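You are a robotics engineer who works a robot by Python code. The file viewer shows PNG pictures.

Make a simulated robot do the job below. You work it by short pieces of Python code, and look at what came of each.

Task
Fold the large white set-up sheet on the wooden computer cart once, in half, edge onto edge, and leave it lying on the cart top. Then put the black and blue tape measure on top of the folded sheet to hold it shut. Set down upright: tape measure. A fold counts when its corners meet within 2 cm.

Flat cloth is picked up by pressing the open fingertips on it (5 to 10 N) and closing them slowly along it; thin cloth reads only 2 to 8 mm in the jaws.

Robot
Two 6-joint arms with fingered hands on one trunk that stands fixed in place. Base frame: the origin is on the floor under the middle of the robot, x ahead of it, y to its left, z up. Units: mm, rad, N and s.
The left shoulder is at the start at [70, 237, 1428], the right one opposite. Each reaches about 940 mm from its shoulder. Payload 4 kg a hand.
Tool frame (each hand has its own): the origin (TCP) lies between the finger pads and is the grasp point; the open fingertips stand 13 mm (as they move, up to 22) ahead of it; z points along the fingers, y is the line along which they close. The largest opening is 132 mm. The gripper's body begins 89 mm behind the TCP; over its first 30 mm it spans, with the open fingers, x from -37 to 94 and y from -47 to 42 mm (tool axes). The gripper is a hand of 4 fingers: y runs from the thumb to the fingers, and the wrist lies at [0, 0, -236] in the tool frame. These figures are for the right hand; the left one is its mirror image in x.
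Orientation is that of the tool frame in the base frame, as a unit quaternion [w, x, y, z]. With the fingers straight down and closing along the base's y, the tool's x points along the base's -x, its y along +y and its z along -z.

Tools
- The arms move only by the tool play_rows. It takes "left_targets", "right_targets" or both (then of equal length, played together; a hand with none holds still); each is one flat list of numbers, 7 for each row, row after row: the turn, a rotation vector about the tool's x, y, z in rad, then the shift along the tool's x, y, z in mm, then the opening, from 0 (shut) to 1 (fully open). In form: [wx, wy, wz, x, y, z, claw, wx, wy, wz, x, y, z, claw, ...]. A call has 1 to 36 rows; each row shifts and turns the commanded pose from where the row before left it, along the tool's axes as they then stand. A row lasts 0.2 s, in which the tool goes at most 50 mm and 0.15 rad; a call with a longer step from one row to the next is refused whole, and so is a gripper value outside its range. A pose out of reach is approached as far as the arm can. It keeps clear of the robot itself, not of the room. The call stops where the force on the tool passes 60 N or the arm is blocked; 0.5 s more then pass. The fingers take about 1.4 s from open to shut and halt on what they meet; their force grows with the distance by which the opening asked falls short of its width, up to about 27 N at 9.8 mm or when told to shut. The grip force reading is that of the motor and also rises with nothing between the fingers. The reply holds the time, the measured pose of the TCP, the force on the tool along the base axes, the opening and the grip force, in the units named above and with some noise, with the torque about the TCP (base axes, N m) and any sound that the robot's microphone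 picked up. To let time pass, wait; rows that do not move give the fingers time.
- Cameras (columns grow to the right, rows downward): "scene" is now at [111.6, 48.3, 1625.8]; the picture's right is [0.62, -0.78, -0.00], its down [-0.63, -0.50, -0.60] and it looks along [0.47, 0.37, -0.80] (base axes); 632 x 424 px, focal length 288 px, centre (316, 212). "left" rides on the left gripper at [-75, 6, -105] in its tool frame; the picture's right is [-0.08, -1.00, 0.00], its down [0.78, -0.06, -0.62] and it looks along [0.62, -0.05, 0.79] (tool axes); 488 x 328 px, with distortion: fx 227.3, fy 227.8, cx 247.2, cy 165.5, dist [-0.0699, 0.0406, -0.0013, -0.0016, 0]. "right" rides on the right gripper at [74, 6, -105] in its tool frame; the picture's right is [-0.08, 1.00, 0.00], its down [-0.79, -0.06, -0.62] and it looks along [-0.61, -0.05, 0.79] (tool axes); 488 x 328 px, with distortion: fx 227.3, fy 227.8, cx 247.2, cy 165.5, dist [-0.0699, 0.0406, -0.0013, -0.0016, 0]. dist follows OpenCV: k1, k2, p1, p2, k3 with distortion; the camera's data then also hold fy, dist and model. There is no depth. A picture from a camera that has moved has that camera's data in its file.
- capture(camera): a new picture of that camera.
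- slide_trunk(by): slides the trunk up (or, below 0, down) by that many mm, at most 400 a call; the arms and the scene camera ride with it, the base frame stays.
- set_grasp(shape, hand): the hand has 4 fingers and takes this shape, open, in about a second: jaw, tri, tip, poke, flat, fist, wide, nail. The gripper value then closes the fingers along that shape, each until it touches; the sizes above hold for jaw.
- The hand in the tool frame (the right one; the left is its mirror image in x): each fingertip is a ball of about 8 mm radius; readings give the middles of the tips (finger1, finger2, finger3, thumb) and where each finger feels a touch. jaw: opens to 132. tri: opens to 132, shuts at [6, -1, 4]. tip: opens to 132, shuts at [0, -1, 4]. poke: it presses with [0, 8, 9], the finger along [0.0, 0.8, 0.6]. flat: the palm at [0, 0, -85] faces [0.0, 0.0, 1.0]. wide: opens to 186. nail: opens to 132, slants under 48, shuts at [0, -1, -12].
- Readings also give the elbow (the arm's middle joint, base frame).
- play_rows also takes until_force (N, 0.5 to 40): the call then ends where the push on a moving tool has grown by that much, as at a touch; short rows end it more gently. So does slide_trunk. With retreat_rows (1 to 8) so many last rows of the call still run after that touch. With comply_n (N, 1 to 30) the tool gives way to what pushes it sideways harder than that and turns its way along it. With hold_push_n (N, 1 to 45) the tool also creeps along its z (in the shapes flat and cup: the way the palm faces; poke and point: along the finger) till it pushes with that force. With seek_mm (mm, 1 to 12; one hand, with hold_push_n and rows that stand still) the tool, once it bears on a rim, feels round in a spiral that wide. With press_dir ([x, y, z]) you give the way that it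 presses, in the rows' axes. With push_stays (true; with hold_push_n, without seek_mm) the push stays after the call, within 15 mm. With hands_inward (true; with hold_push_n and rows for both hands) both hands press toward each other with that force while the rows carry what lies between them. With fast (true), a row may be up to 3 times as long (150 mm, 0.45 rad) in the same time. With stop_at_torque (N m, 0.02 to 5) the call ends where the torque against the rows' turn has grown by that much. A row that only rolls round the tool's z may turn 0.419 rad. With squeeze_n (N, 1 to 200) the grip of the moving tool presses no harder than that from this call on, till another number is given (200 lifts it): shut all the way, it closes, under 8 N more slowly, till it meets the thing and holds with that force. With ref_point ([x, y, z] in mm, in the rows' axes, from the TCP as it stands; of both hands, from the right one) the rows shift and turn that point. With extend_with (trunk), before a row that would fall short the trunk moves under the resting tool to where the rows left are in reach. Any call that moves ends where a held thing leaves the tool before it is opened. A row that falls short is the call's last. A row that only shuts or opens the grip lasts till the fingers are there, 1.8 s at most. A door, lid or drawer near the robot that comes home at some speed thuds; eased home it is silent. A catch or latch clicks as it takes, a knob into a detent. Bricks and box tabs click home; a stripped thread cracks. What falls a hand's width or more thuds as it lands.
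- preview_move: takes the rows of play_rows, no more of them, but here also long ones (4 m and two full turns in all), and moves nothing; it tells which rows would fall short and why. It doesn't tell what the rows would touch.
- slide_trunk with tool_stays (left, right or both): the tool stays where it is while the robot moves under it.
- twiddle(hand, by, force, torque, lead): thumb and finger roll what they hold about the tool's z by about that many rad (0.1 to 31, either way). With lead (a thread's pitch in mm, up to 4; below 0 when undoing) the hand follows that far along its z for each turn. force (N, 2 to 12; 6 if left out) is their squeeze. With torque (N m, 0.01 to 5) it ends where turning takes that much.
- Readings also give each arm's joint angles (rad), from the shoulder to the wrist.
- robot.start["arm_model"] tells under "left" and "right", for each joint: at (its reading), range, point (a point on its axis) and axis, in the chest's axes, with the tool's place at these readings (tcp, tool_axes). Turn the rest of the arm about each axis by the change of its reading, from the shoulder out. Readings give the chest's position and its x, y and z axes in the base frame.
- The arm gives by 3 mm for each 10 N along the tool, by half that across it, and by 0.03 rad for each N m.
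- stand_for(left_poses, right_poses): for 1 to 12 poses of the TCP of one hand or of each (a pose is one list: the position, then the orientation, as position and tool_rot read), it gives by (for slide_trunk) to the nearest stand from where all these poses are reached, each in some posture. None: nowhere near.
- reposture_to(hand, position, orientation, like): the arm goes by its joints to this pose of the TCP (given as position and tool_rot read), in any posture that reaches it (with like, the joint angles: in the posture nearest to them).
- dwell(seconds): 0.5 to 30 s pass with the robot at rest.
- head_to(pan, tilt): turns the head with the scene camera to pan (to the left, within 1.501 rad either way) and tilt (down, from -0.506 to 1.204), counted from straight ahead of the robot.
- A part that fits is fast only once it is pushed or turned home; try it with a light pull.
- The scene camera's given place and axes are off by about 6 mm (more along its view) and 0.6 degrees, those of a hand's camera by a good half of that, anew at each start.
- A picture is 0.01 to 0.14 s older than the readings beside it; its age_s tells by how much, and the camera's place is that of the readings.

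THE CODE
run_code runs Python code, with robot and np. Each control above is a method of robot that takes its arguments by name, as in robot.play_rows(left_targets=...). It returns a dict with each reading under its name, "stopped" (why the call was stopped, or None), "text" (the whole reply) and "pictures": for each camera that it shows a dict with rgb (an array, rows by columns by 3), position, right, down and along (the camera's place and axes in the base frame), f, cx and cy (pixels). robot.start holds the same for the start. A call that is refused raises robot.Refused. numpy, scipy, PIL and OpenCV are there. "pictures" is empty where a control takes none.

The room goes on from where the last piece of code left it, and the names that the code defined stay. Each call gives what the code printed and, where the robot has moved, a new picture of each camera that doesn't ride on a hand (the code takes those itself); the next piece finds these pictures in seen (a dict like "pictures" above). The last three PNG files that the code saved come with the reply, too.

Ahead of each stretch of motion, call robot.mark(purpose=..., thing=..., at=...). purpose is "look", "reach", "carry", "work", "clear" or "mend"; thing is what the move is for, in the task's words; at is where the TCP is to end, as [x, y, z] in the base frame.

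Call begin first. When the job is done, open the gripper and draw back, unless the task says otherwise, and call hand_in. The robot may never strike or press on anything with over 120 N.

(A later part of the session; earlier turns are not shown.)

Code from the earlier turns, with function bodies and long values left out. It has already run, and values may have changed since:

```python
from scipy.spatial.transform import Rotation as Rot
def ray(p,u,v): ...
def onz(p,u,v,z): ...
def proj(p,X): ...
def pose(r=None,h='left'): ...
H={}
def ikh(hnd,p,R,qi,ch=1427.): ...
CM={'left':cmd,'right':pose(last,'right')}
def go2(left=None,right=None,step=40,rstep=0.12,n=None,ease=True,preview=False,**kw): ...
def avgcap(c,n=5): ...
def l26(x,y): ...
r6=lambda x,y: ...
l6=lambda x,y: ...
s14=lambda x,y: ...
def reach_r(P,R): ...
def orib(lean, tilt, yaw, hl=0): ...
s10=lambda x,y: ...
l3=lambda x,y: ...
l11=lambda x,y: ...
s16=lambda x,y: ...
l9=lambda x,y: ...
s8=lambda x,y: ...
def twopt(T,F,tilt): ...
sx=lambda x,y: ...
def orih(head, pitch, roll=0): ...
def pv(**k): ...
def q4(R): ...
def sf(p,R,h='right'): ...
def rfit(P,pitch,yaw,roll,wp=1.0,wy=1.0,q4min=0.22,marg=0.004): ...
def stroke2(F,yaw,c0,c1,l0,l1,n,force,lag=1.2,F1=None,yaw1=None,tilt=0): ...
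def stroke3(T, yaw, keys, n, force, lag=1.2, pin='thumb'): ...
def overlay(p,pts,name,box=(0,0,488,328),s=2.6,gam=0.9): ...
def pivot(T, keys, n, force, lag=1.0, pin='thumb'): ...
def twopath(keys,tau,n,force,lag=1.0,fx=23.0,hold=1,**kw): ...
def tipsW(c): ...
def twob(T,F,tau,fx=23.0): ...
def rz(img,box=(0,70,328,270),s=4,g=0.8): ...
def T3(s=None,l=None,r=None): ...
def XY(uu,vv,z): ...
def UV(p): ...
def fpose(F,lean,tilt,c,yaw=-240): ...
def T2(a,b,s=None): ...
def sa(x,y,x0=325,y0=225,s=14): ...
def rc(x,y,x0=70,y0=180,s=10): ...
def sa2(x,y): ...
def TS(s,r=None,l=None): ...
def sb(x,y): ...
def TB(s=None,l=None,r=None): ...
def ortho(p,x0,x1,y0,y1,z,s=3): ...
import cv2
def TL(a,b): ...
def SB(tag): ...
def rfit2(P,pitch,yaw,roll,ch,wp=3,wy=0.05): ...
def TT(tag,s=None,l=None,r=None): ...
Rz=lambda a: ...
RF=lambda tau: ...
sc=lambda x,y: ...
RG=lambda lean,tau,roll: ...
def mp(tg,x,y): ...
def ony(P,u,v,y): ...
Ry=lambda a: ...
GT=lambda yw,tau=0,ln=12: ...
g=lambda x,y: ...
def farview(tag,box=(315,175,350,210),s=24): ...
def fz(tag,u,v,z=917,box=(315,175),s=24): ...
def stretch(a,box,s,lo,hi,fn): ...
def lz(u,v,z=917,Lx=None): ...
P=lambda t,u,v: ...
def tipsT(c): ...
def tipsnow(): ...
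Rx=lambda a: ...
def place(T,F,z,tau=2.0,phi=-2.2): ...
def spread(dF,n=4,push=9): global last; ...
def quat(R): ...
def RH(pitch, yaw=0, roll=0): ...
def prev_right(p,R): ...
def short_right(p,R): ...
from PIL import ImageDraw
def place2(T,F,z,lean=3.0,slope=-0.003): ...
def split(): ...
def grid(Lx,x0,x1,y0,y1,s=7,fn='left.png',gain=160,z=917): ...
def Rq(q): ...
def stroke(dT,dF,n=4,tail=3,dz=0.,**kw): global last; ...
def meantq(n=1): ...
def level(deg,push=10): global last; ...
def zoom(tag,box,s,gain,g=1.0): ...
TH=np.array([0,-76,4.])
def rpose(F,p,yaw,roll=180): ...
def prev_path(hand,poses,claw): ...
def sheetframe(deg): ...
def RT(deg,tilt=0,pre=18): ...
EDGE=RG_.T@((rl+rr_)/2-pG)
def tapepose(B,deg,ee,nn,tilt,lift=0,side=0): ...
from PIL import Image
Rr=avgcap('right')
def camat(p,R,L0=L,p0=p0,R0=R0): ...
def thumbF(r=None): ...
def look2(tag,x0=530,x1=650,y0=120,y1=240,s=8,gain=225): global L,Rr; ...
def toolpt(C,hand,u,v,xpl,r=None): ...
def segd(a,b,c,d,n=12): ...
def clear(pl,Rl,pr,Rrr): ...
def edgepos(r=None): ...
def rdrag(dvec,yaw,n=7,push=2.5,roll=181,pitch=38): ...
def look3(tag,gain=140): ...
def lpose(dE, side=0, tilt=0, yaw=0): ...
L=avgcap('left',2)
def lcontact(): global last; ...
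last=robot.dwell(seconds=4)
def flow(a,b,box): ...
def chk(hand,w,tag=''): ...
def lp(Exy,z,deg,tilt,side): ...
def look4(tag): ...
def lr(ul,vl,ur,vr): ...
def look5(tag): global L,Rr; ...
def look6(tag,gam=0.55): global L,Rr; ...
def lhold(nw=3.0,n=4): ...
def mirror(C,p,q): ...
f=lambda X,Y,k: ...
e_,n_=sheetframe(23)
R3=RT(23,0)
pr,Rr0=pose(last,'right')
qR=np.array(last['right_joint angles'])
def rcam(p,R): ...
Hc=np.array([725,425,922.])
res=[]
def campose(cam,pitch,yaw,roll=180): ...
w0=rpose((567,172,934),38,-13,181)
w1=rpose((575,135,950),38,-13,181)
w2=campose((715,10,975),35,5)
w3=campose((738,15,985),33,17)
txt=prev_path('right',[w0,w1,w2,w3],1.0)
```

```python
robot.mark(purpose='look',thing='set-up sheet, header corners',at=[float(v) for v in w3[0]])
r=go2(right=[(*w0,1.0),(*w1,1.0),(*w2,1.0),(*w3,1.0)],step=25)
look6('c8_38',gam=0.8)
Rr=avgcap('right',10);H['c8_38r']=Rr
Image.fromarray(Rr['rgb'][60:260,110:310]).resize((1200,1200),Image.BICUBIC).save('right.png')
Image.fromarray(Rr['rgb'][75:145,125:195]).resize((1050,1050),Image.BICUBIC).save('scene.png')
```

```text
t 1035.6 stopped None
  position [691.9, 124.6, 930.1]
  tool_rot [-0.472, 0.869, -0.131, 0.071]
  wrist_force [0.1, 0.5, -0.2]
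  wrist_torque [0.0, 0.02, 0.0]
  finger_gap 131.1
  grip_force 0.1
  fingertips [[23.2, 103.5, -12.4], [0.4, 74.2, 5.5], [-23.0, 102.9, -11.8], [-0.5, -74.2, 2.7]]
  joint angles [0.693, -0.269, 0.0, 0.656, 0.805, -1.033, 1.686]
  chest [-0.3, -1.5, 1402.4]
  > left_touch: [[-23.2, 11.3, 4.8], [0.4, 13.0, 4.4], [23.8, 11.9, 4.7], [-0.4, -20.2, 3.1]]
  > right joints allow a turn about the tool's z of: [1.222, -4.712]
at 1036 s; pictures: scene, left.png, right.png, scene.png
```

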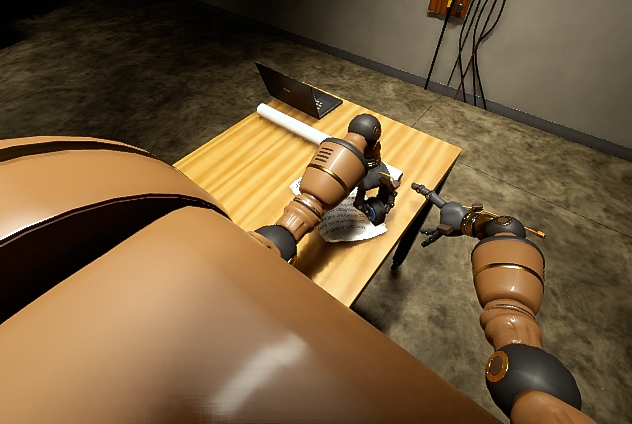

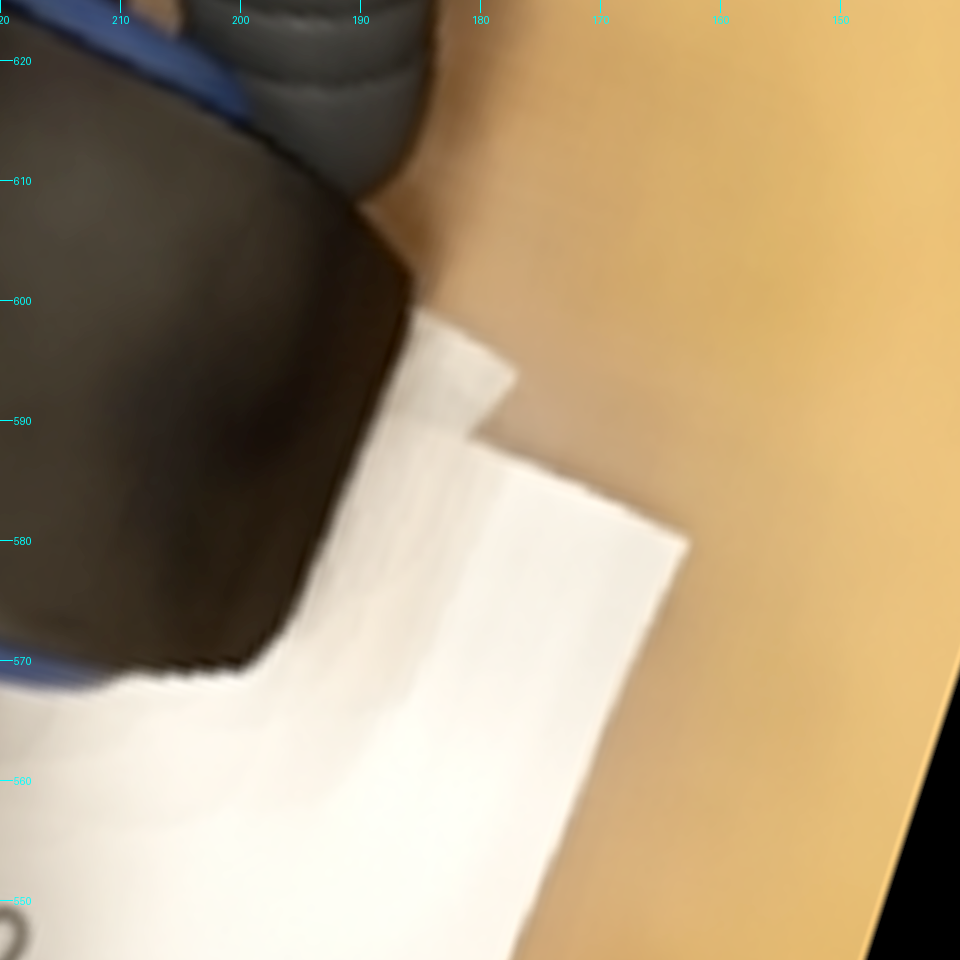

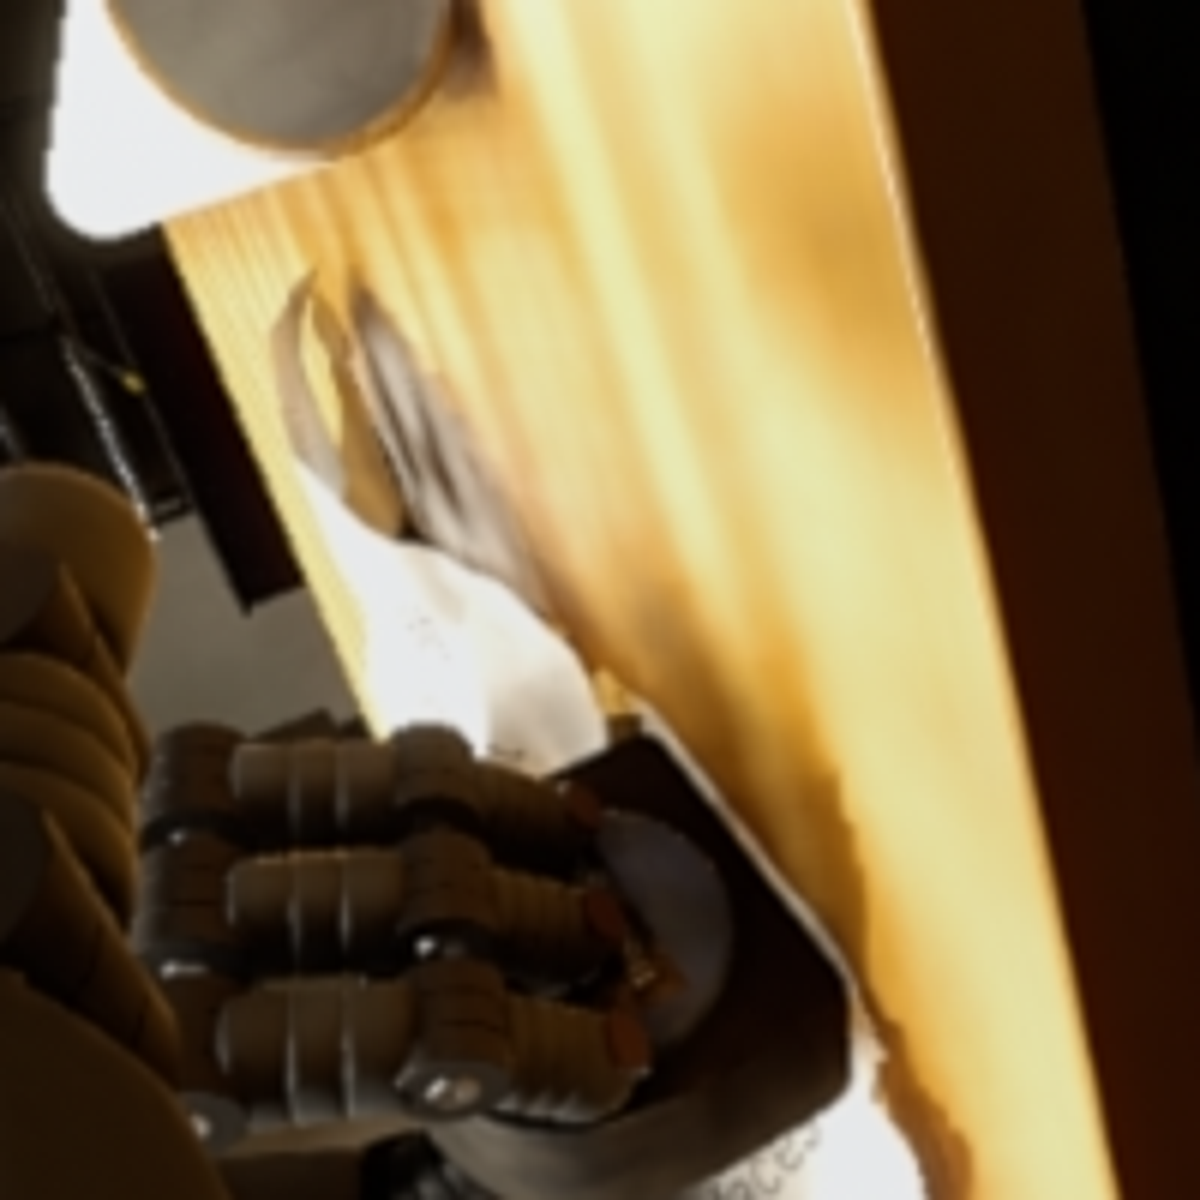

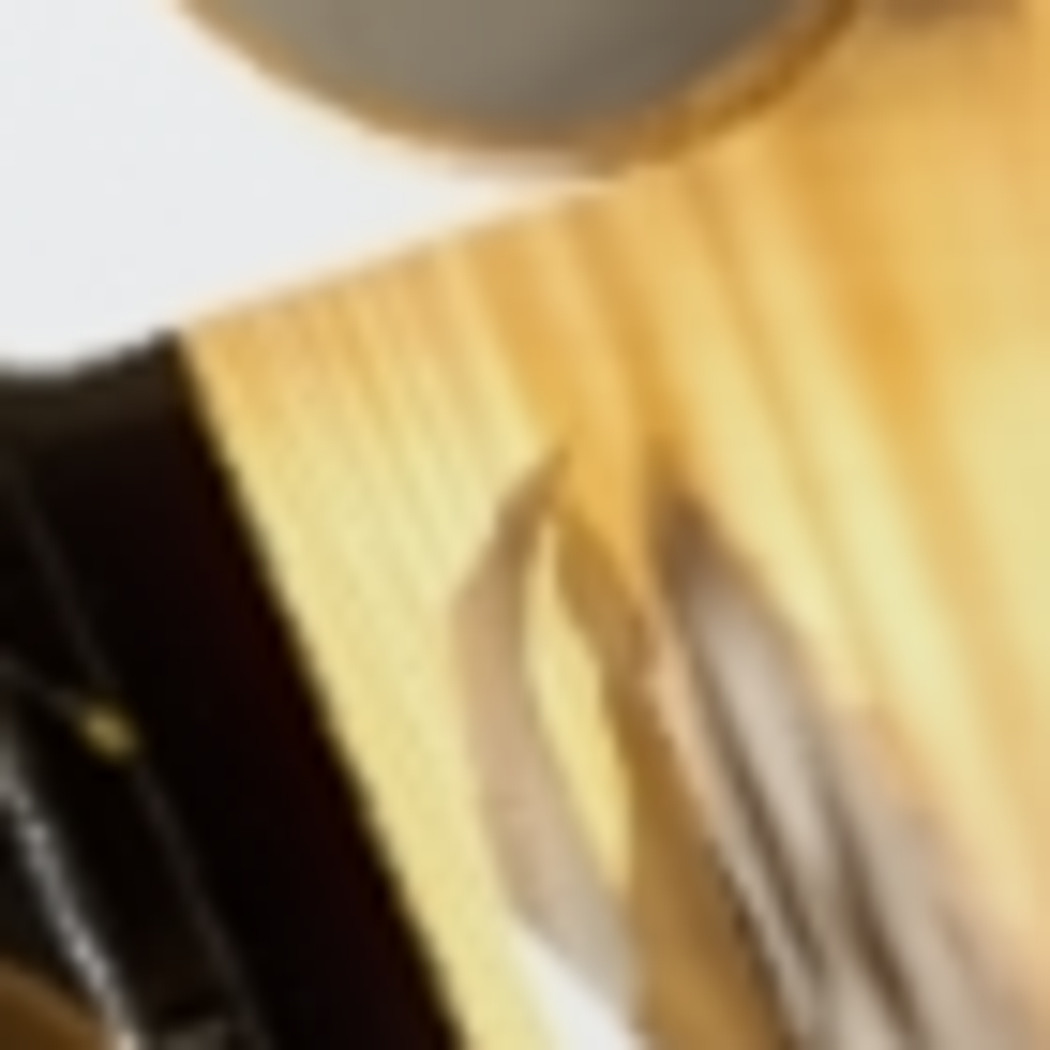

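```python
def upright(C,target,w=70,h=35,s=18,gam=1.0):
    o=np.array(C['position'],float);a=np.array(target,float)-o;D=np.linalg.norm(a);a/=D
    rt=np.cross(a,[0,0,1.]);rt/=np.linalg.norm(rt);dn=np.cross(a,rt)
    X,Y=np.meshgrid(np.arange(-w*s,w*s)/s,np.arange(-h*s,h*s)/s)
    Pp=o+a*D+X[...,None]*rt+Y[...,None]*dn
    sub=Pp[::8,::8];uv=proj(C,sub.reshape(-1,3)).reshape(sub.shape[0],sub.shape[1],2).astype(np.float32)
    mx=cv2.resize(uv,None,fx=8,fy=8,interpolation=cv2.INTER_LINEAR)
    im=cv2.remap(C['rgb'],mx[...,0],mx[...,1],cv2.INTER_CUBIC)
    back=lambda U,V:(mx[int(V),int(U),0],mx[int(V),int(U),1])
    return np.clip(255*(im/255.)**gam,0,255).astype(np.uint8),back
im,back=upright(Rr,(660,340,925),w=110,h=45,s=6.5,gam=1.3)
Image.fromarray(im).save('right.png')
fB=(125+575/15-.5,75+435/15-.5);fA=(125+640/15-.5,75+680/15-.5)
print(Rr['position'])
for z in (916,919,922,926,930): print(z,onz(Rr,*fB,z).round(0),onz(Rr,*fA,z).round(0))
print(mirror(Rr,fB,(125+660/15-.5,75+450/15-.5)))
```

```text
[736.5  16.  981.2]
916 [717. 405. 916.] [689. 421. 916.]
919 [718. 387. 919.] [692. 403. 919.]
922 [719. 369. 922.] [694. 384. 922.]
926 [720. 345. 926.] [697. 359. 926.]
930 [721. 322. 930.] [699. 334. 930.]
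(array([718.2, 388.3, 918.8]), np.float64(3.8))
at 1036 s; pictures: right.png
```

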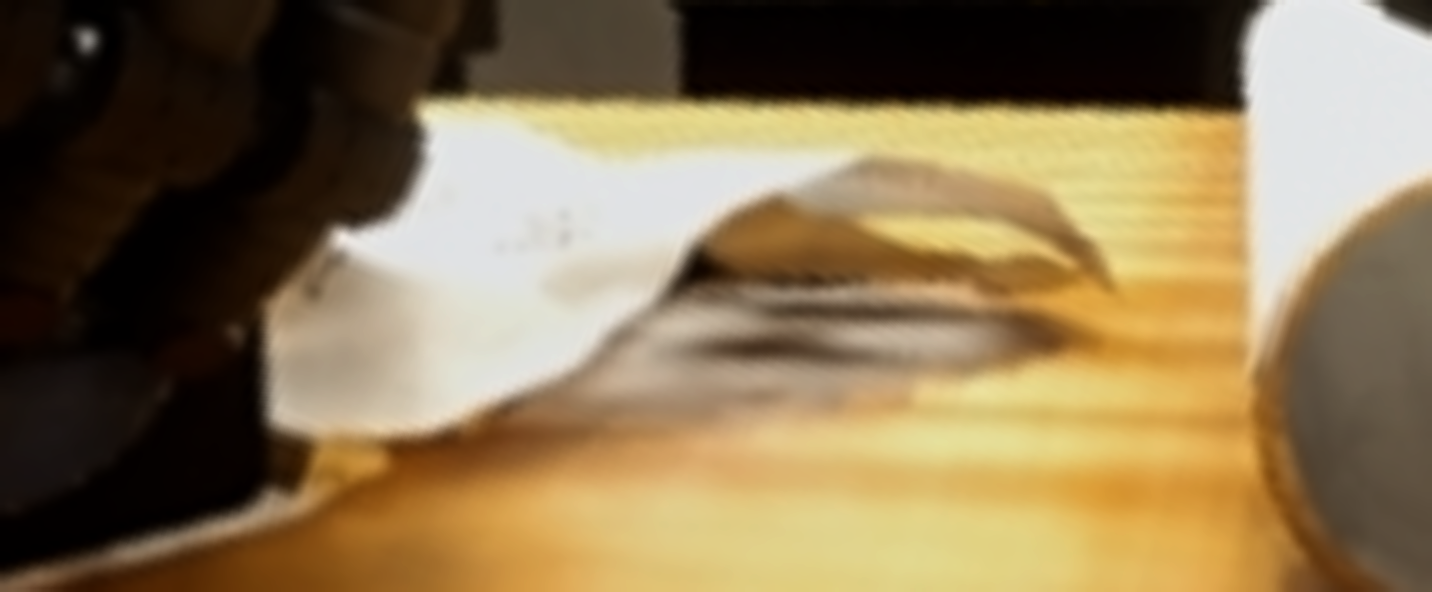

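```python
pl,Rl=pose(last,'left');qL=np.array(last['left_joint angles'])
def lcam(p,R): return camat(p,R,L,pl,Rl)
def lookat(cam,target,up,px=(244,45)):
    # left-hand pose that puts the camera at cam and the target at pixel px; 'up' = world direction of the picture's top
    o,d=ray(L,*px);dt=Rl.T@d;ut=Rl.T@(-np.array(L['down']));ut-=dt*(ut@dt);ut/=np.linalg.norm(ut)
    a=np.array(target,float)-cam;a/=np.linalg.norm(a);u=np.array(up,float);u-=a*(u@a);u/=np.linalg.norm(u)
    R=np.c_[a,u,np.cross(a,u)]@np.c_[dt,ut,np.cross(dt,ut)].T
    return np.array(cam,float)-R@(Rl.T@(o-pl)),R
print(Rl.T@ray(L,244,45)[1],Rl.T@ray(L,244,290)[1],Rl.T@ray(L,60,60)[1],Rl.T@ray(L,430,60)[1])
```

```text
[ 0.17 -0.    0.99] [ 0.92 -0.06  0.39] [0.22 0.59 0.78] [ 0.13 -0.61  0.78]
at 1036 s; pictures: none, as the robot has not moved
```

```python
ks=[k for k in H.keys() if not k.startswith('c8')];print(len(ks),ks)
sel=[k for k in ks if k.endswith('l') and k.startswith('c7')][:42]
def sheet(sel,cols=6,w=244,h=164,fn='left.png'):
    rows=(len(sel)+cols-1)//cols;im=Image.new('RGB',(cols*w,rows*h));dr=ImageDraw.Draw(im)
    for i,k in enumerate(sel):
        im.paste(Image.fromarray(H[k]['rgb']).resize((w,h),Image.LANCZOS),((i%cols)*w,(i//cols)*h));dr.text(((i%cols)*w+2,(i//cols)*h+2),k,fill=(0,255,255))
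    im.save(fn)
sheet(sel)
```

```text
594 ['1_scene', '1_left', '2_scene', '2_left', '3_scene', '3_left', '4_scene', '4_left', '5_scene', '5_left', '6_scene', '6_left', '7_scene', '7_left', '8_scene', '8_left', '9_scene', '9_left', '10_scene', '10_left', '11_scene', '11_left', '12_scene', '12_left', '13_scene', '13_left', '14_scene', '14_left', '15_scene', '15_left', '16_scene', '16_left', '17_scene', '17_left', '18_scene', '18_left', '19_scene', '19_left', '20_scene', '20_left', '21_scene', '21_left', '23_scene', '23_left', '24_scene', '24_left', '25_scene', '25_left', '26_scene', '26_left', '27_scene', '27_left', '28_scene', '28_left', 'c2_0_scene', 'c2_0_left', 'c2_0_right', 'c2_1_scene', 'c2_1_left', 'c2_1s', 'c2_1l', 'c2_2_scene', 'c2_2_left', 'c2_3_scene', 'c2_3_left', 'c2_3s', 'c2_4_scene', 'c2_4_left', 'c2_4s', 'c2_5_scene', 'c2_5_right', 'c2_6_scene', 'c2_6_right', 'c2_7_scene', 'c2_7l', 'c2_7r', 'c2_7s', 'c2_8_scene', 'c2_8l', 'c2_8r', 'c2_8s', 'c2_9_scene', 'c2_9l', 'c2_9r', 'c2_10_scene', 'c2_10l', 'c2_10r', 'c2_10s', 'c2_11l', 'c2_11r', 'c2_12l', 'c2_12r', 'c2_13l', 'c2_13r', 'c2_13s', 'c2_14l', 'c2_14r', 'c2_14s', 'c2_15l', 'c2_15s', 'c2_16l', 'c2_16s', 'c2_16r', 'c2_17l', 'c2_17s', 'c2_17r', 'c2_18l', 'c2_18s', 'c2_18r', 'c2_19l', 'c2_19s', 'c2_19r', 'c2_20l', 'c2_20s', 'c2_20r', 'c2_21l', 'c2_21s', 'c2_22l', 'c2_22s', 'c2_22r', 'c2_23l', 'c2_23s', 'c2_23r', 'c2_24l', 'c2_25l', 'c2_25s', 'c2_26l', 'c2_26s', 'c2_26r', 'c2_27l', 'c2_27s', 'c2_27r', 'c2_28l', 'c2_28s', 'c2_28r', 'c2_29l', 'c2_29s', 'c2_29r', 'c2_30l', 'c2_30s', 'c2_30r', 'c2_31l', 'c2_31s', 'c2_31r', 'c2_32l', 'c2_32s', 'c2_33l', 'c2_33s', 'c2_33r', 'c2_34l', 'c2_35l', 'c2_35s', 'c2_35r', 'c2_36l', 'c2_36s', 'c2_37l', 'c2_37s', 'c2_37r', 'c2_38l', 'c2_38s', 'c2_39l', 'c2_39s', 'c2_39r', 'c2_40l',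 'c2_40s', 'c2_40r', 'c3_0s', 'c3_0l', 'c3_0r', 'c3_1s', 'c3_1l', 'c3_1r', 'c3_2s', 'c3_2l', 'c3_2r', 'c3_3s', 'c3_3l', 'c3_3r', 'c3_4s', 'c3_4l', 'c3_4r', 'c3_5s', 'c3_5l', 'c3_5r', 'c3_6s', 'c3_6l', 'c3_6r', 'c3_7s', 'c3_7l', 'c3_7r', 'c3_8s', 'c3_8l', 'c3_8r', 'c3_9s', 'c3_9l', 'c3_9r', 'c3_10s', 'c3_10l', 'c3_10r', 'c3_11s', 'c3_11l', 'c3_11r', 'c3_12s', 'c3_12l', 'c3_12r', 'c3_13s', 'c3_13l', 'c3_13r', 'c3_14s', 'c3_14l', 'c3_14r', 'c3_15s', 'c3_15l', 'c3_15r', 'c3_16s', 'c3_16l', 'c3_16r', 'c3_17s', 'c3_17l', 'c3_17r', 'c3_18s', 'c3_18l', 'c3_18r', 'c3_19s', 'c3_19l', 'c3_19r', 'c3_20s', 'c3_20l', 'c3_20r', 'c3_21s', 'c3_21l', 'c3_21r', 'c3_22r', 'c3_23s', 'c3_23l', 'c3_23r', 'c3_24s', 'c3_24l', 'c3_24r', 'c3_25s', 'c3_25l', 'c3_25r', 'c3_26s', 'c3_26l', 'c3_26r', 'c4_0s', 'c4_0l', 'c4_0r', 'c4_1s', 'c4_1l', 'c4_1r', 'c4_2s', 'c4_2l', 'c4_2r', 'c4_3s', 'c4_3l', 'c4_3r', 'c4_4s', 'c4_4l', 'c4_4r', 'c4_5s', 'c4_5l', 'c4_5r', 'c4_6s', 'c4_6l', 'c4_6r', 'c4_7s', 'c4_7l', 'c4_7r', 'c4_8s', 'c4_8l', 'c4_8r', 'c4_9s', 'c4_9l', 'c4_9r', 'c4_10s', 'c4_10l', 'c4_10r', 'c4_11s', 'c4_11l', 'c4_11r', 'c4_12s', 'c4_12l', 'c4_12r', 'c4_13s', 'c4_13l', 'c4_13r', 'c4_14s', 'c4_14l', 'c4_14r', 'c4_15s', 'c4_15l', 'c4_15r', 'c4_16s', 'c4_16l', 'c4_16r', 'c4_17s', 'c4_17l', 'c4_17r', 'c4_18s', 'c4_18l', 'c4_18r', 'c4_19s', 'c4_19l', 'c4_19r', 'c4_20s', 'c4_20l', 'c4_20r', 'c4_21s', 'c4_21l', 'c4_21r', 'c4_22s', 'c4_22l', 'c4_22r', 'c4_23s', 'c4_23l', 'c4_23r', 'c4_24s', 'c4_24l', 'c4_24r', 'c4_25s', 'c4_25l', 'c4_25r', 'c4_26s', 'c4_26l', 'c4_26r', 'c4_27s', 'c4_27l', 'c4_27r', 'c4_28s', 'c4_28l', 'c4_28r', 'c4_29s', 'c4_29l', 'c4_29r', 'c4_30s', 'c4_30l', 'c4_30r', 'c4_31s', 'c4_31l', 'c4_31r', 'c4_32s', 'c4_32l', 'c4_32r', 'c5_0s', 'c5_0l', 'c5_0r', 'c5_1s', 'c5_1l', 'c5_1r', 'c5_2s',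 'c5_2l', 'c5_2r', 'c5_3s', 'c5_3l', 'c5_3r', 'c5_4s', 'c5_4l', 'c5_4r', 'c5_5s', 'c5_5l', 'c5_5r', 'c5_6s', 'c5_6l', 'c5_6r', 'c5_7s', 'c5_7l', 'c5_7r', 'c5_8s', 'c5_8l', 'c5_8r', 'c5_9s', 'c5_9l', 'c5_9r', 'c5_10s', 'c5_10l', 'c5_10r', 'c5_11s', 'c5_11l', 'c5_11r', 'c5_12s', 'c5_12l', 'c5_12r', 'c5_13s', 'c5_13l', 'c5_13r', 'c5_14s', 'c5_14l', 'c5_14r', 'c5_15s', 'c5_15l', 'c5_15r', 'c5_16s', 'c5_16l', 'c5_16r', 'c5_17s', 'c5_17l', 'c5_17r', 'c5_18s', 'c5_18l', 'c5_18r', 'c5_19s', 'c5_19l', 'c5_19r', 'c5_20s', 'c5_20l', 'c5_20r', 'c5_21s', 'c5_21l', 'c5_21r', 'c5_22s', 'c5_22l', 'c5_22r', 'c5_23s', 'c5_23l', 'c5_23r', 'c5_24s', 'c5_24l', 'c5_24r', 'c5_25s', 'c5_25l', 'c5_25r', 'c5_26s', 'c5_26l', 'c5_26r', 'c5_27s', 'c5_27l', 'c5_27r', 'c5_28s', 'c5_28l', 'c5_28r', 'c6_0s', 'c6_0l', 'c6_0r', 'c6_1s', 'c6_1l', 'c6_1r', 'c6_2s', 'c6_2l', 'c6_2r', 'c6_3s', 'c6_3l', 'c6_3r', 'c6_4s', 'c6_4l', 'c6_4r', 'c6_5s', 'c6_5l', 'c6_5r', 'c6_6s', 'c6_6l', 'c6_6r', 'c6_7s', 'c6_7l', 'c6_7r', 'c6_8s', 'c6_8l', 'c6_8r', 'c6_9s', 'c6_9l', 'c6_9r', 'c6_10s', 'c6_10l', 'c6_10r', 'c6_11s', 'c6_11l', 'c6_11r', 'c6_12s', 'c6_12l', 'c6_12r', 'c6_13s', 'c6_13l', 'c6_13r', 'c6_14s', 'c6_14l', 'c6_14r', 'c6_15s', 'c6_15l', 'c6_15r', 'c6_16s', 'c6_16l', 'c6_16r', 'c6_17s', 'c6_17l', 'c6_17r', 'c6_18s', 'c6_18l', 'c6_18r', 'c6_19s', 'c6_19l', 'c6_19r', 'c6_20s', 'c6_20l', 'c6_20r', 'c6_21s', 'c6_21l', 'c6_21r', 'c6_22s', 'c6_22l', 'c6_22r', 'c6_23s', 'c6_23l', 'c6_23r', 'c6_24s', 'c6_24l', 'c6_24r', 'c6_25s', 'c6_25l', 'c6_25r', 'c6_26s', 'c6_26l', 'c6_26r', 'c6_27s', 'c6_27l', 'c6_27r', 'c6_28s', 'c6_28l', 'c6_28r', 'c7_01s', 'c7_01l', 'c7_01r', 'c7_02s', 'c7_02l', 'c7_02r', 'c7_03s', 'c7_03l', 'c7_03r', 'c7_04s', 'c7_05s', 'c7_05l', 'c7_05r', 'c7_06s', 'c7_06l', 'c7_06r', 'c7_07s', 'c7_07l', 'c7_08s',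 'c7_08l', 'c7_09l', 'c7_10s', 'c7_10l', 'c7_11s', 'c7_11l', 'c7_12s', 'c7_12l', 'c7_13l', 'c7_13s', 'c7_14l', 'c7_15l', 'c7_15s', 'c7_16l', 'c7_16s', 'c7_17l', 'c7_17s', 'c7_18l', 'c7_18s', 'c7_19l', 'c7_19s', 'c7_20l', 'c7_20s', 'c7_21l', 'c7_21s', 'c7_22l', 'c7_22s', 'c7_23l', 'c7_24l', 'c7_24s', 'c7_25l', 'c7_26l', 'c7_27l', 'c7_27s', 'c7_28l', 'c7_29l', 'c7_30l', 'c7_31l', 'c7_32l', 'c7_33l', 'c7_34l', 'c7_35l', 'c7_36l', 'c7_37l', 'c7_38l', 'c7_39l', 'c7_40l', 'c7_41l', 'c7_42l', 'c7_43l', 'c7_44l', 'c7_45l', 'c7_46l', 'c7_47l', 'c7_48l', 'c7_49l', 'c7_49r']
at 1036 s; pictures: left.png
```

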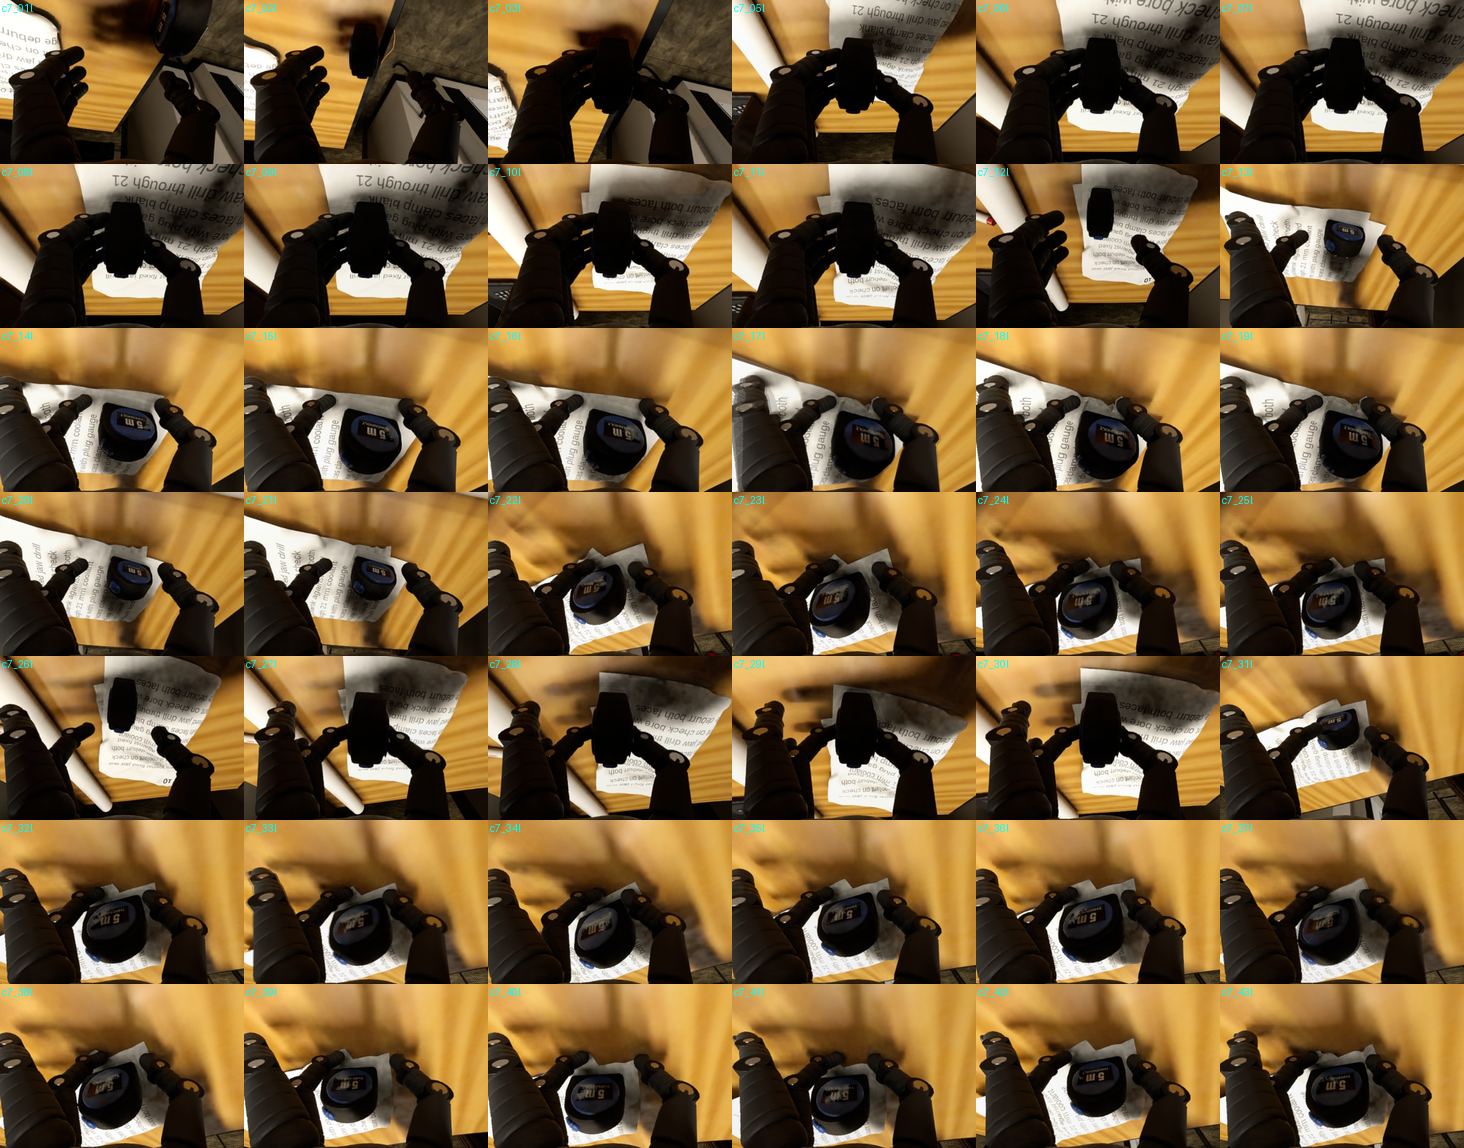

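```python
sheet([k for k in ks if k.endswith('l') and k.startswith('c6')],fn='left.png')
sheet([k for k in ks if k.endswith('l') and k.startswith('c5')],fn='right.png')
```

```text
at 1036 s; pictures: left.png, right.png
```

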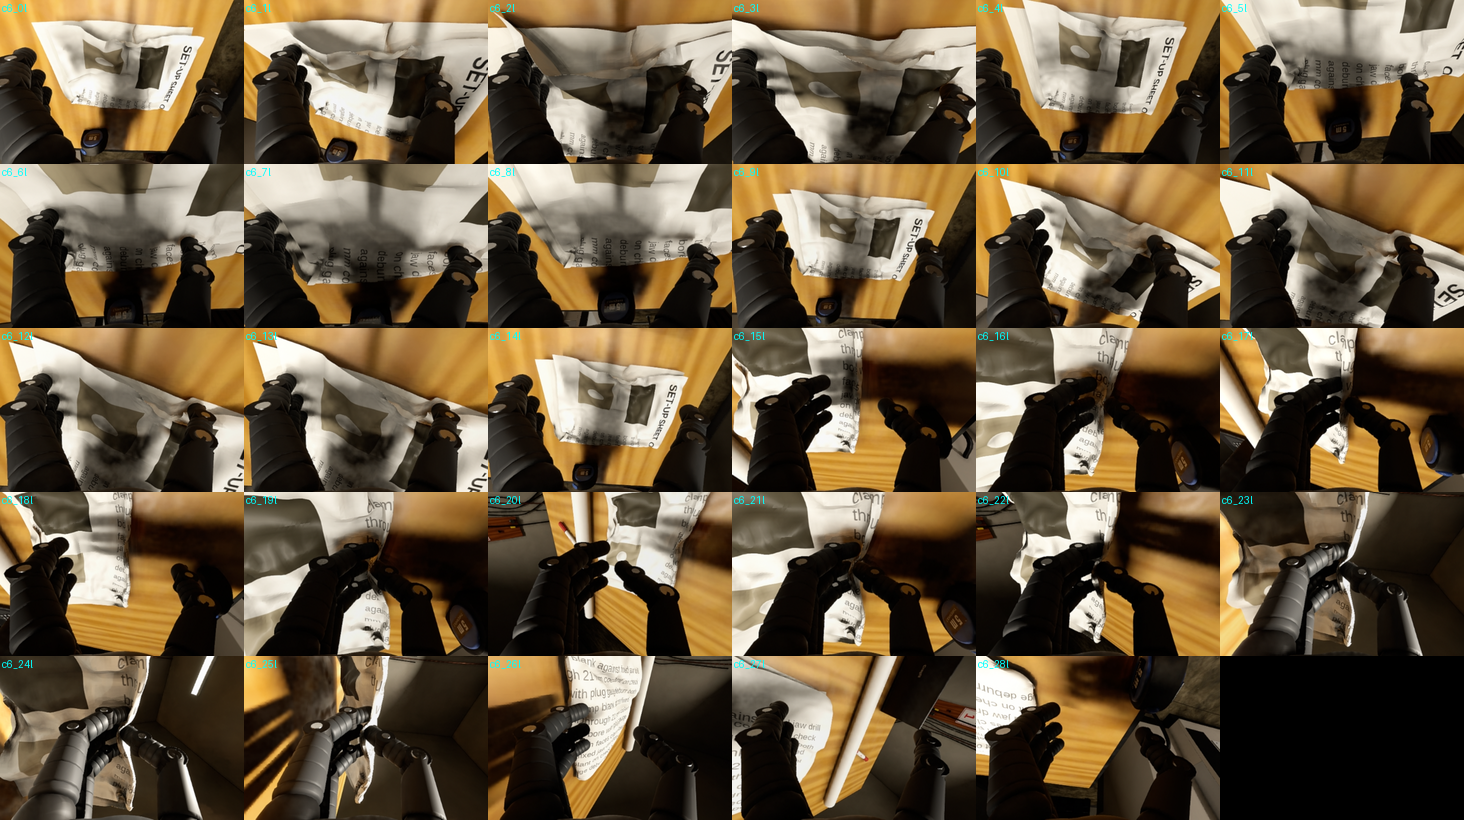

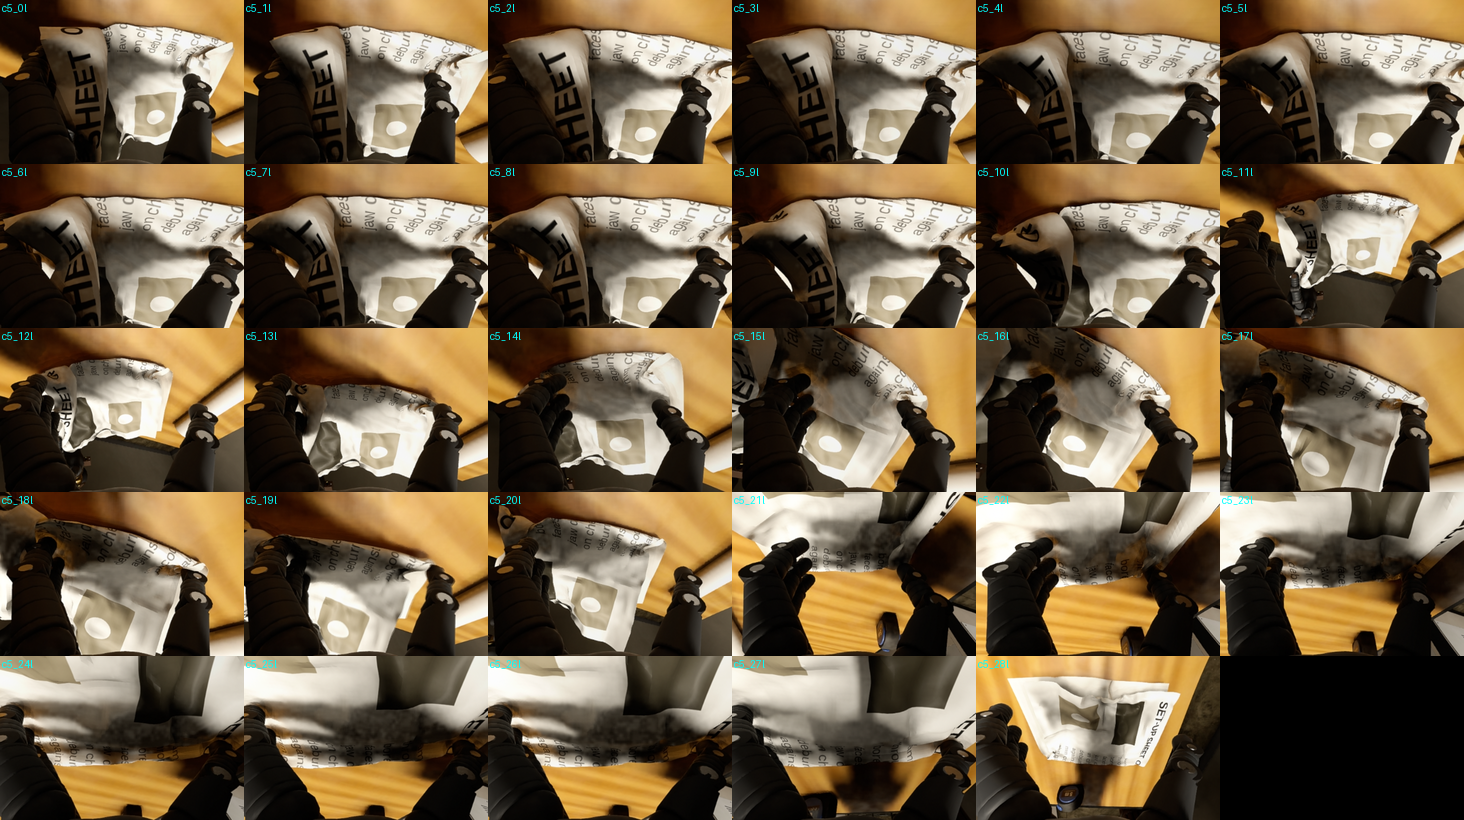

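```python
a=np.vstack([H[k]['rgb'][:260,40:470] for k in ('c6_9l','c6_14l')])
Image.fromarray(a).resize((int(430*2.6),int(520*2.6)),Image.BICUBIC).save('left.png')
a=np.vstack([H[k]['rgb'][:260,40:470] for k in ('c6_0l','c6_4l')])
Image.fromarray(a).resize((int(430*2.6),int(520*2.6)),Image.BICUBIC).save('right.png')
print(H['c6_14l']['position'],H['c6_9l']['position'],H['c6_4l']['position'])
```

```text
[ 651.7  383.8 1168.7] [ 646.2  367.5 1167.2] [ 619.9  353.5 1149.3]
at 1036 s; pictures: left.png, right.png
```

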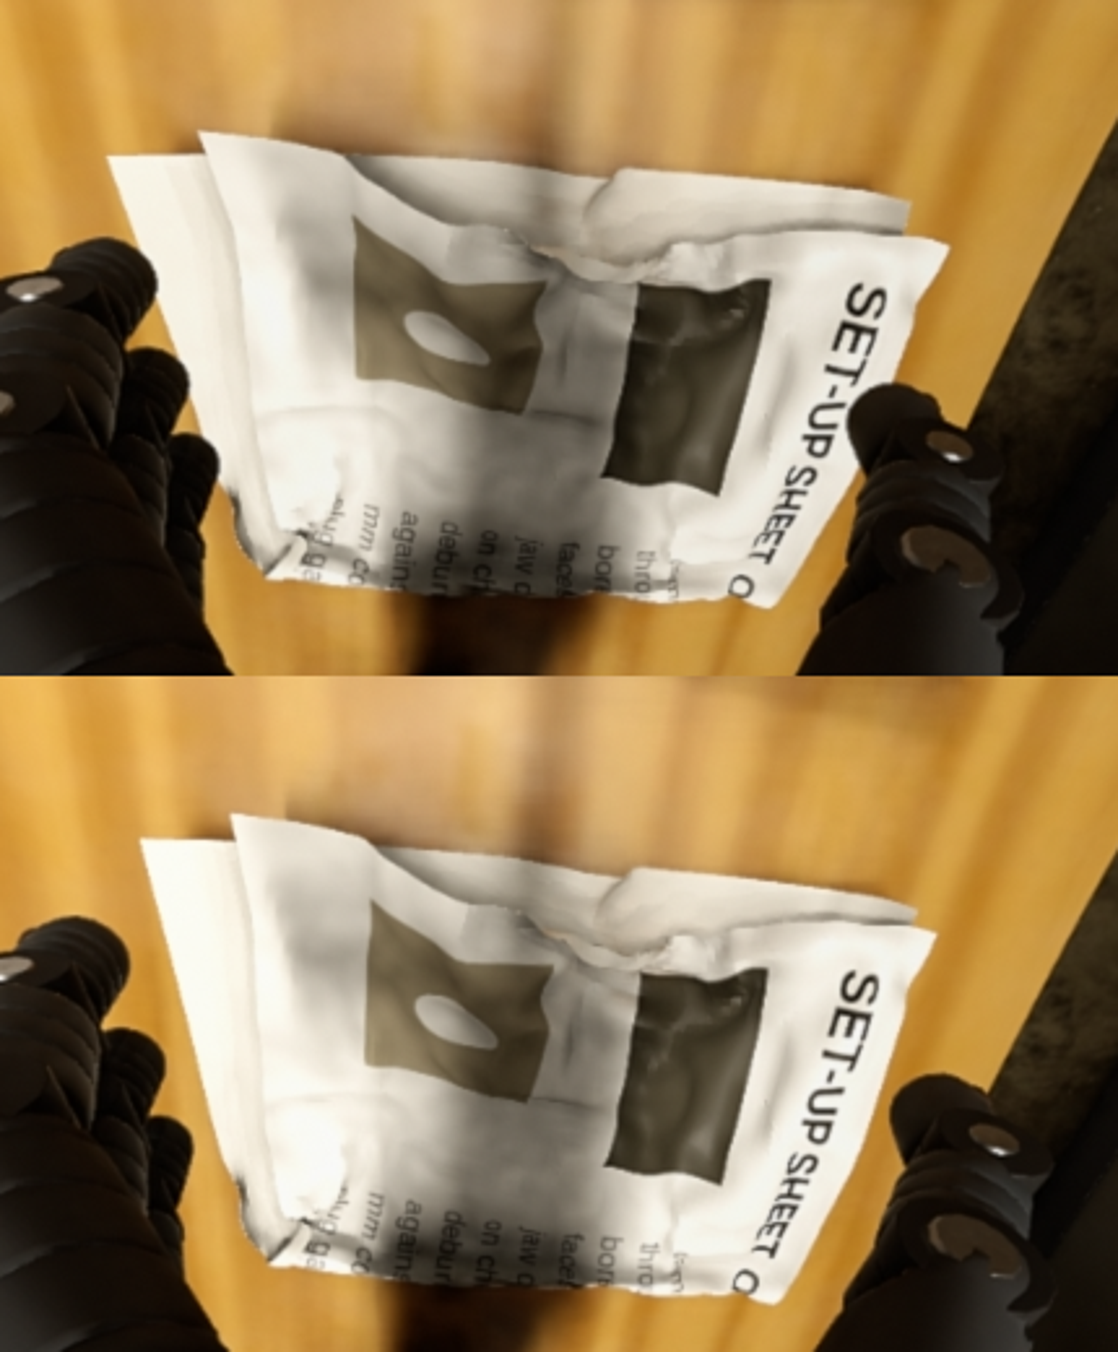

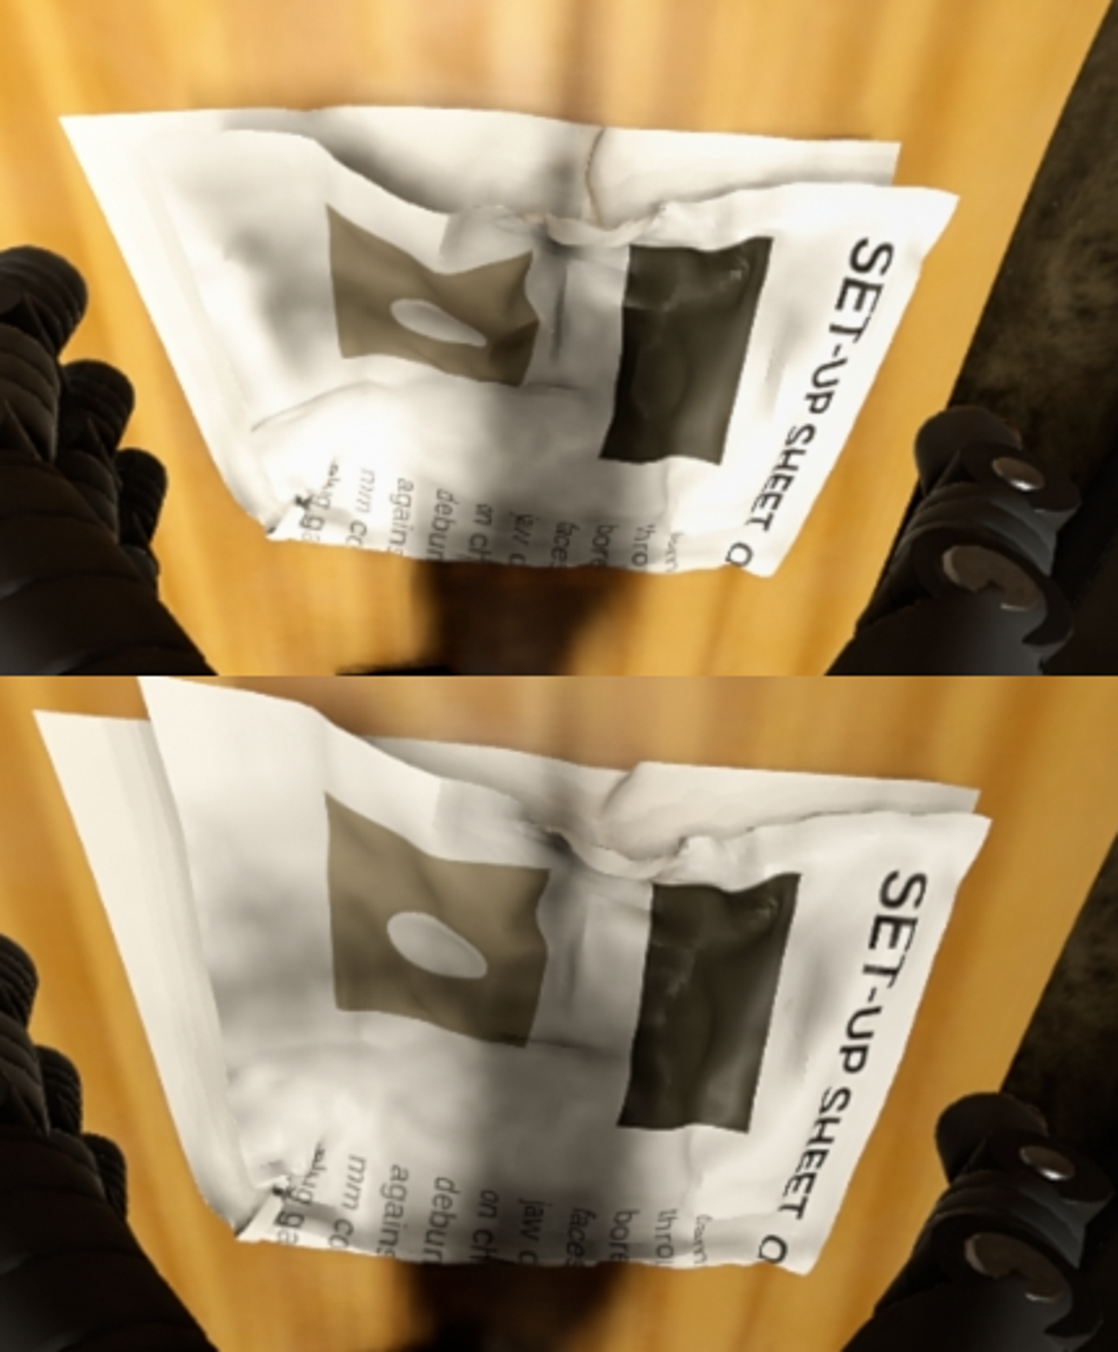

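```python
Hc=np.array([712,405,922.])
def lcampose(cam,deg,tilt,side=0):
    ee,nn=sheetframe(deg);R=Rot.from_rotvec(np.radians(side)*ee).as_matrix()@RT(deg,tilt)
    return np.array(cam,float)-R@np.array([-75,6,-105.]),R
for cam,deg,tilt,side in [((720,270,1060),0,45,0),((740,280,1070),-10,40,0),((750,300,1070),-15,35,-10),((760,310,1075),-20,35,-15),((760,290,1060),-10,45,-20),((775,320,1075),-20,35,-25)]:
    w=lcampose(cam,deg,tilt,side);q,err=ikh('left',*w,qL,ch=1402)
    print(cam,deg,tilt,side,w[0].round(0),'err %.1f'%err,q.round(2),'m %.2f'%(q[1]+0.06+0.3*q[0]),proj(lcam(*w),Hc).round(0),[(w[0]+w[1]@np.array(v)).round(0).tolist() for v in ([-23,45,13],[0,-45,13])])
```

```text
(720, 270, 1060) 0 45 0 [ 725.  385. 1000.] err 0.0 [ 0.85  0.07  0.    0.87 -0.42 -1.58 -0.11] m 0.38 [[277.  83.]] [[771.0, 368.0, 983.0], [682.0, 393.0, 985.0]]
(740, 280, 1070) -10 40 0 [ 726.  388. 1001.] err 0.0 [ 0.93  0.1   0.    0.73 -0.33 -1.6   0.06] m 0.44 [[273.  89.]] [[775.0, 378.0, 984.0], [682.0, 387.0, 984.0]]
(750, 300, 1070) -15 35 -10 [741. 404. 994.] err 0.0 [ 0.85  0.14  0.    0.86 -0.25 -1.49  0.17] m 0.46 [[310. 102.]] [[793.0, 397.0, 987.0], [702.0, 398.0, 969.0]]
(760, 310, 1075) -20 35 -15 [ 749.  415. 1000.] err 0.0 [ 0.84  0.14  0.    0.88 -0.28 -1.45  0.27] m 0.45 [[334.  98.]] [[801.0, 413.0, 998.0], [712.0, 407.0, 973.0]]
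(760, 290, 1060) -10 45 -20 [ 765.  407. 1006.] err 0.0 [ 0.8   0.08  0.    0.91 -0.48 -1.34  0.21] m 0.38 [[368.  98.]] [[816.0, 399.0, 1005.0], [729.0, 409.0, 976.0]]
(775, 320, 1075) -20 35 -25 [ 775.  429. 1006.] err 0.0 [ 0.81  0.15  0.    0.9  -0.34 -1.28  0.34] m 0.45 [[397. 118.]] [[827.0, 427.0, 1012.0], [743.0, 423.0, 972.0]]
at 1036 s; pictures: none, as the robot has not moved
```

```python
S=avgcap('scene',8);L=avgcap('left',8);Rr=avgcap('right',8)
H['c9_0s']=S;H['c9_0l']=L;H['c9_0r']=Rr
Image.fromarray(S['rgb']).resize((632*2,424*2),Image.BICUBIC).save('scene.png')
Image.fromarray(L['rgb']).resize((int(488*2.6),int(328*2.6)),Image.BICUBIC).save('left.png')
Image.fromarray(Rr['rgb']).resize((int(488*2.6),int(328*2.6)),Image.BICUBIC).save('right.png')
for k in 'position right down along'.split(): print(k,S[k],L[k],Rr[k])
print(EDGE,TH)
print(list(H.keys())[-60:])
```

```text
position [ 111.2   47.8 1601.1] [ 580.4  187.6 1076.7] [736.5  16.  981.2]
right [ 0.62 -0.78 -0.  ] [-0.95  0.29 -0.07] [-0.23 -0.5  -0.84]
down [-0.63 -0.49 -0.6 ] [0.25 0.91 0.34] [-0.89 -0.23  0.39]
along [ 0.47  0.37 -0.8 ] [ 0.17  0.3  -0.94] [-0.39  0.84 -0.39]
[-19.11  -6.77  47.82] [  0. -76.   4.]
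['c8_11l', 'c8_11r', 'c8_12l', 'c8_12r', 'c8_13l', 'c8_13r', 'c8_14l', 'c8_14r', 'c8_15l', 'c8_15r', 'c8_16l', 'c8_16r', 'c8_17l', 'c8_17r', 'c8_18l', 'c8_18r', 'c8_19l', 'c8_19r', 'c8_20l', 'c8_20r', 'c8_21l', 'c8_21r', 'c8_22l', 'c8_22r', 'c8_23l', 'c8_23r', 'c8_24l', 'c8_24r', 'c8_25l', 'c8_25r', 'c8_26l', 'c8_26r', 'c8_27l', 'c8_27r', 'c8_28l', 'c8_28r', 'c8_29l', 'c8_29r', 'c8_30l', 'c8_30r', 'c8_31l', 'c8_31r', 'c8_32l', 'c8_32r', 'c8_33l', 'c8_33r', 'c8_34l', 'c8_34r', 'c8_35l', 'c8_35r', 'c8_36l', 'c8_36r', 'c8_36s', 'c8_37l', 'c8_37r', 'c8_38l', 'c8_38r', 'c9_0s', 'c9_0l', 'c9_0r']
at 1036 s; pictures: scene.png, left.png, right.png
```

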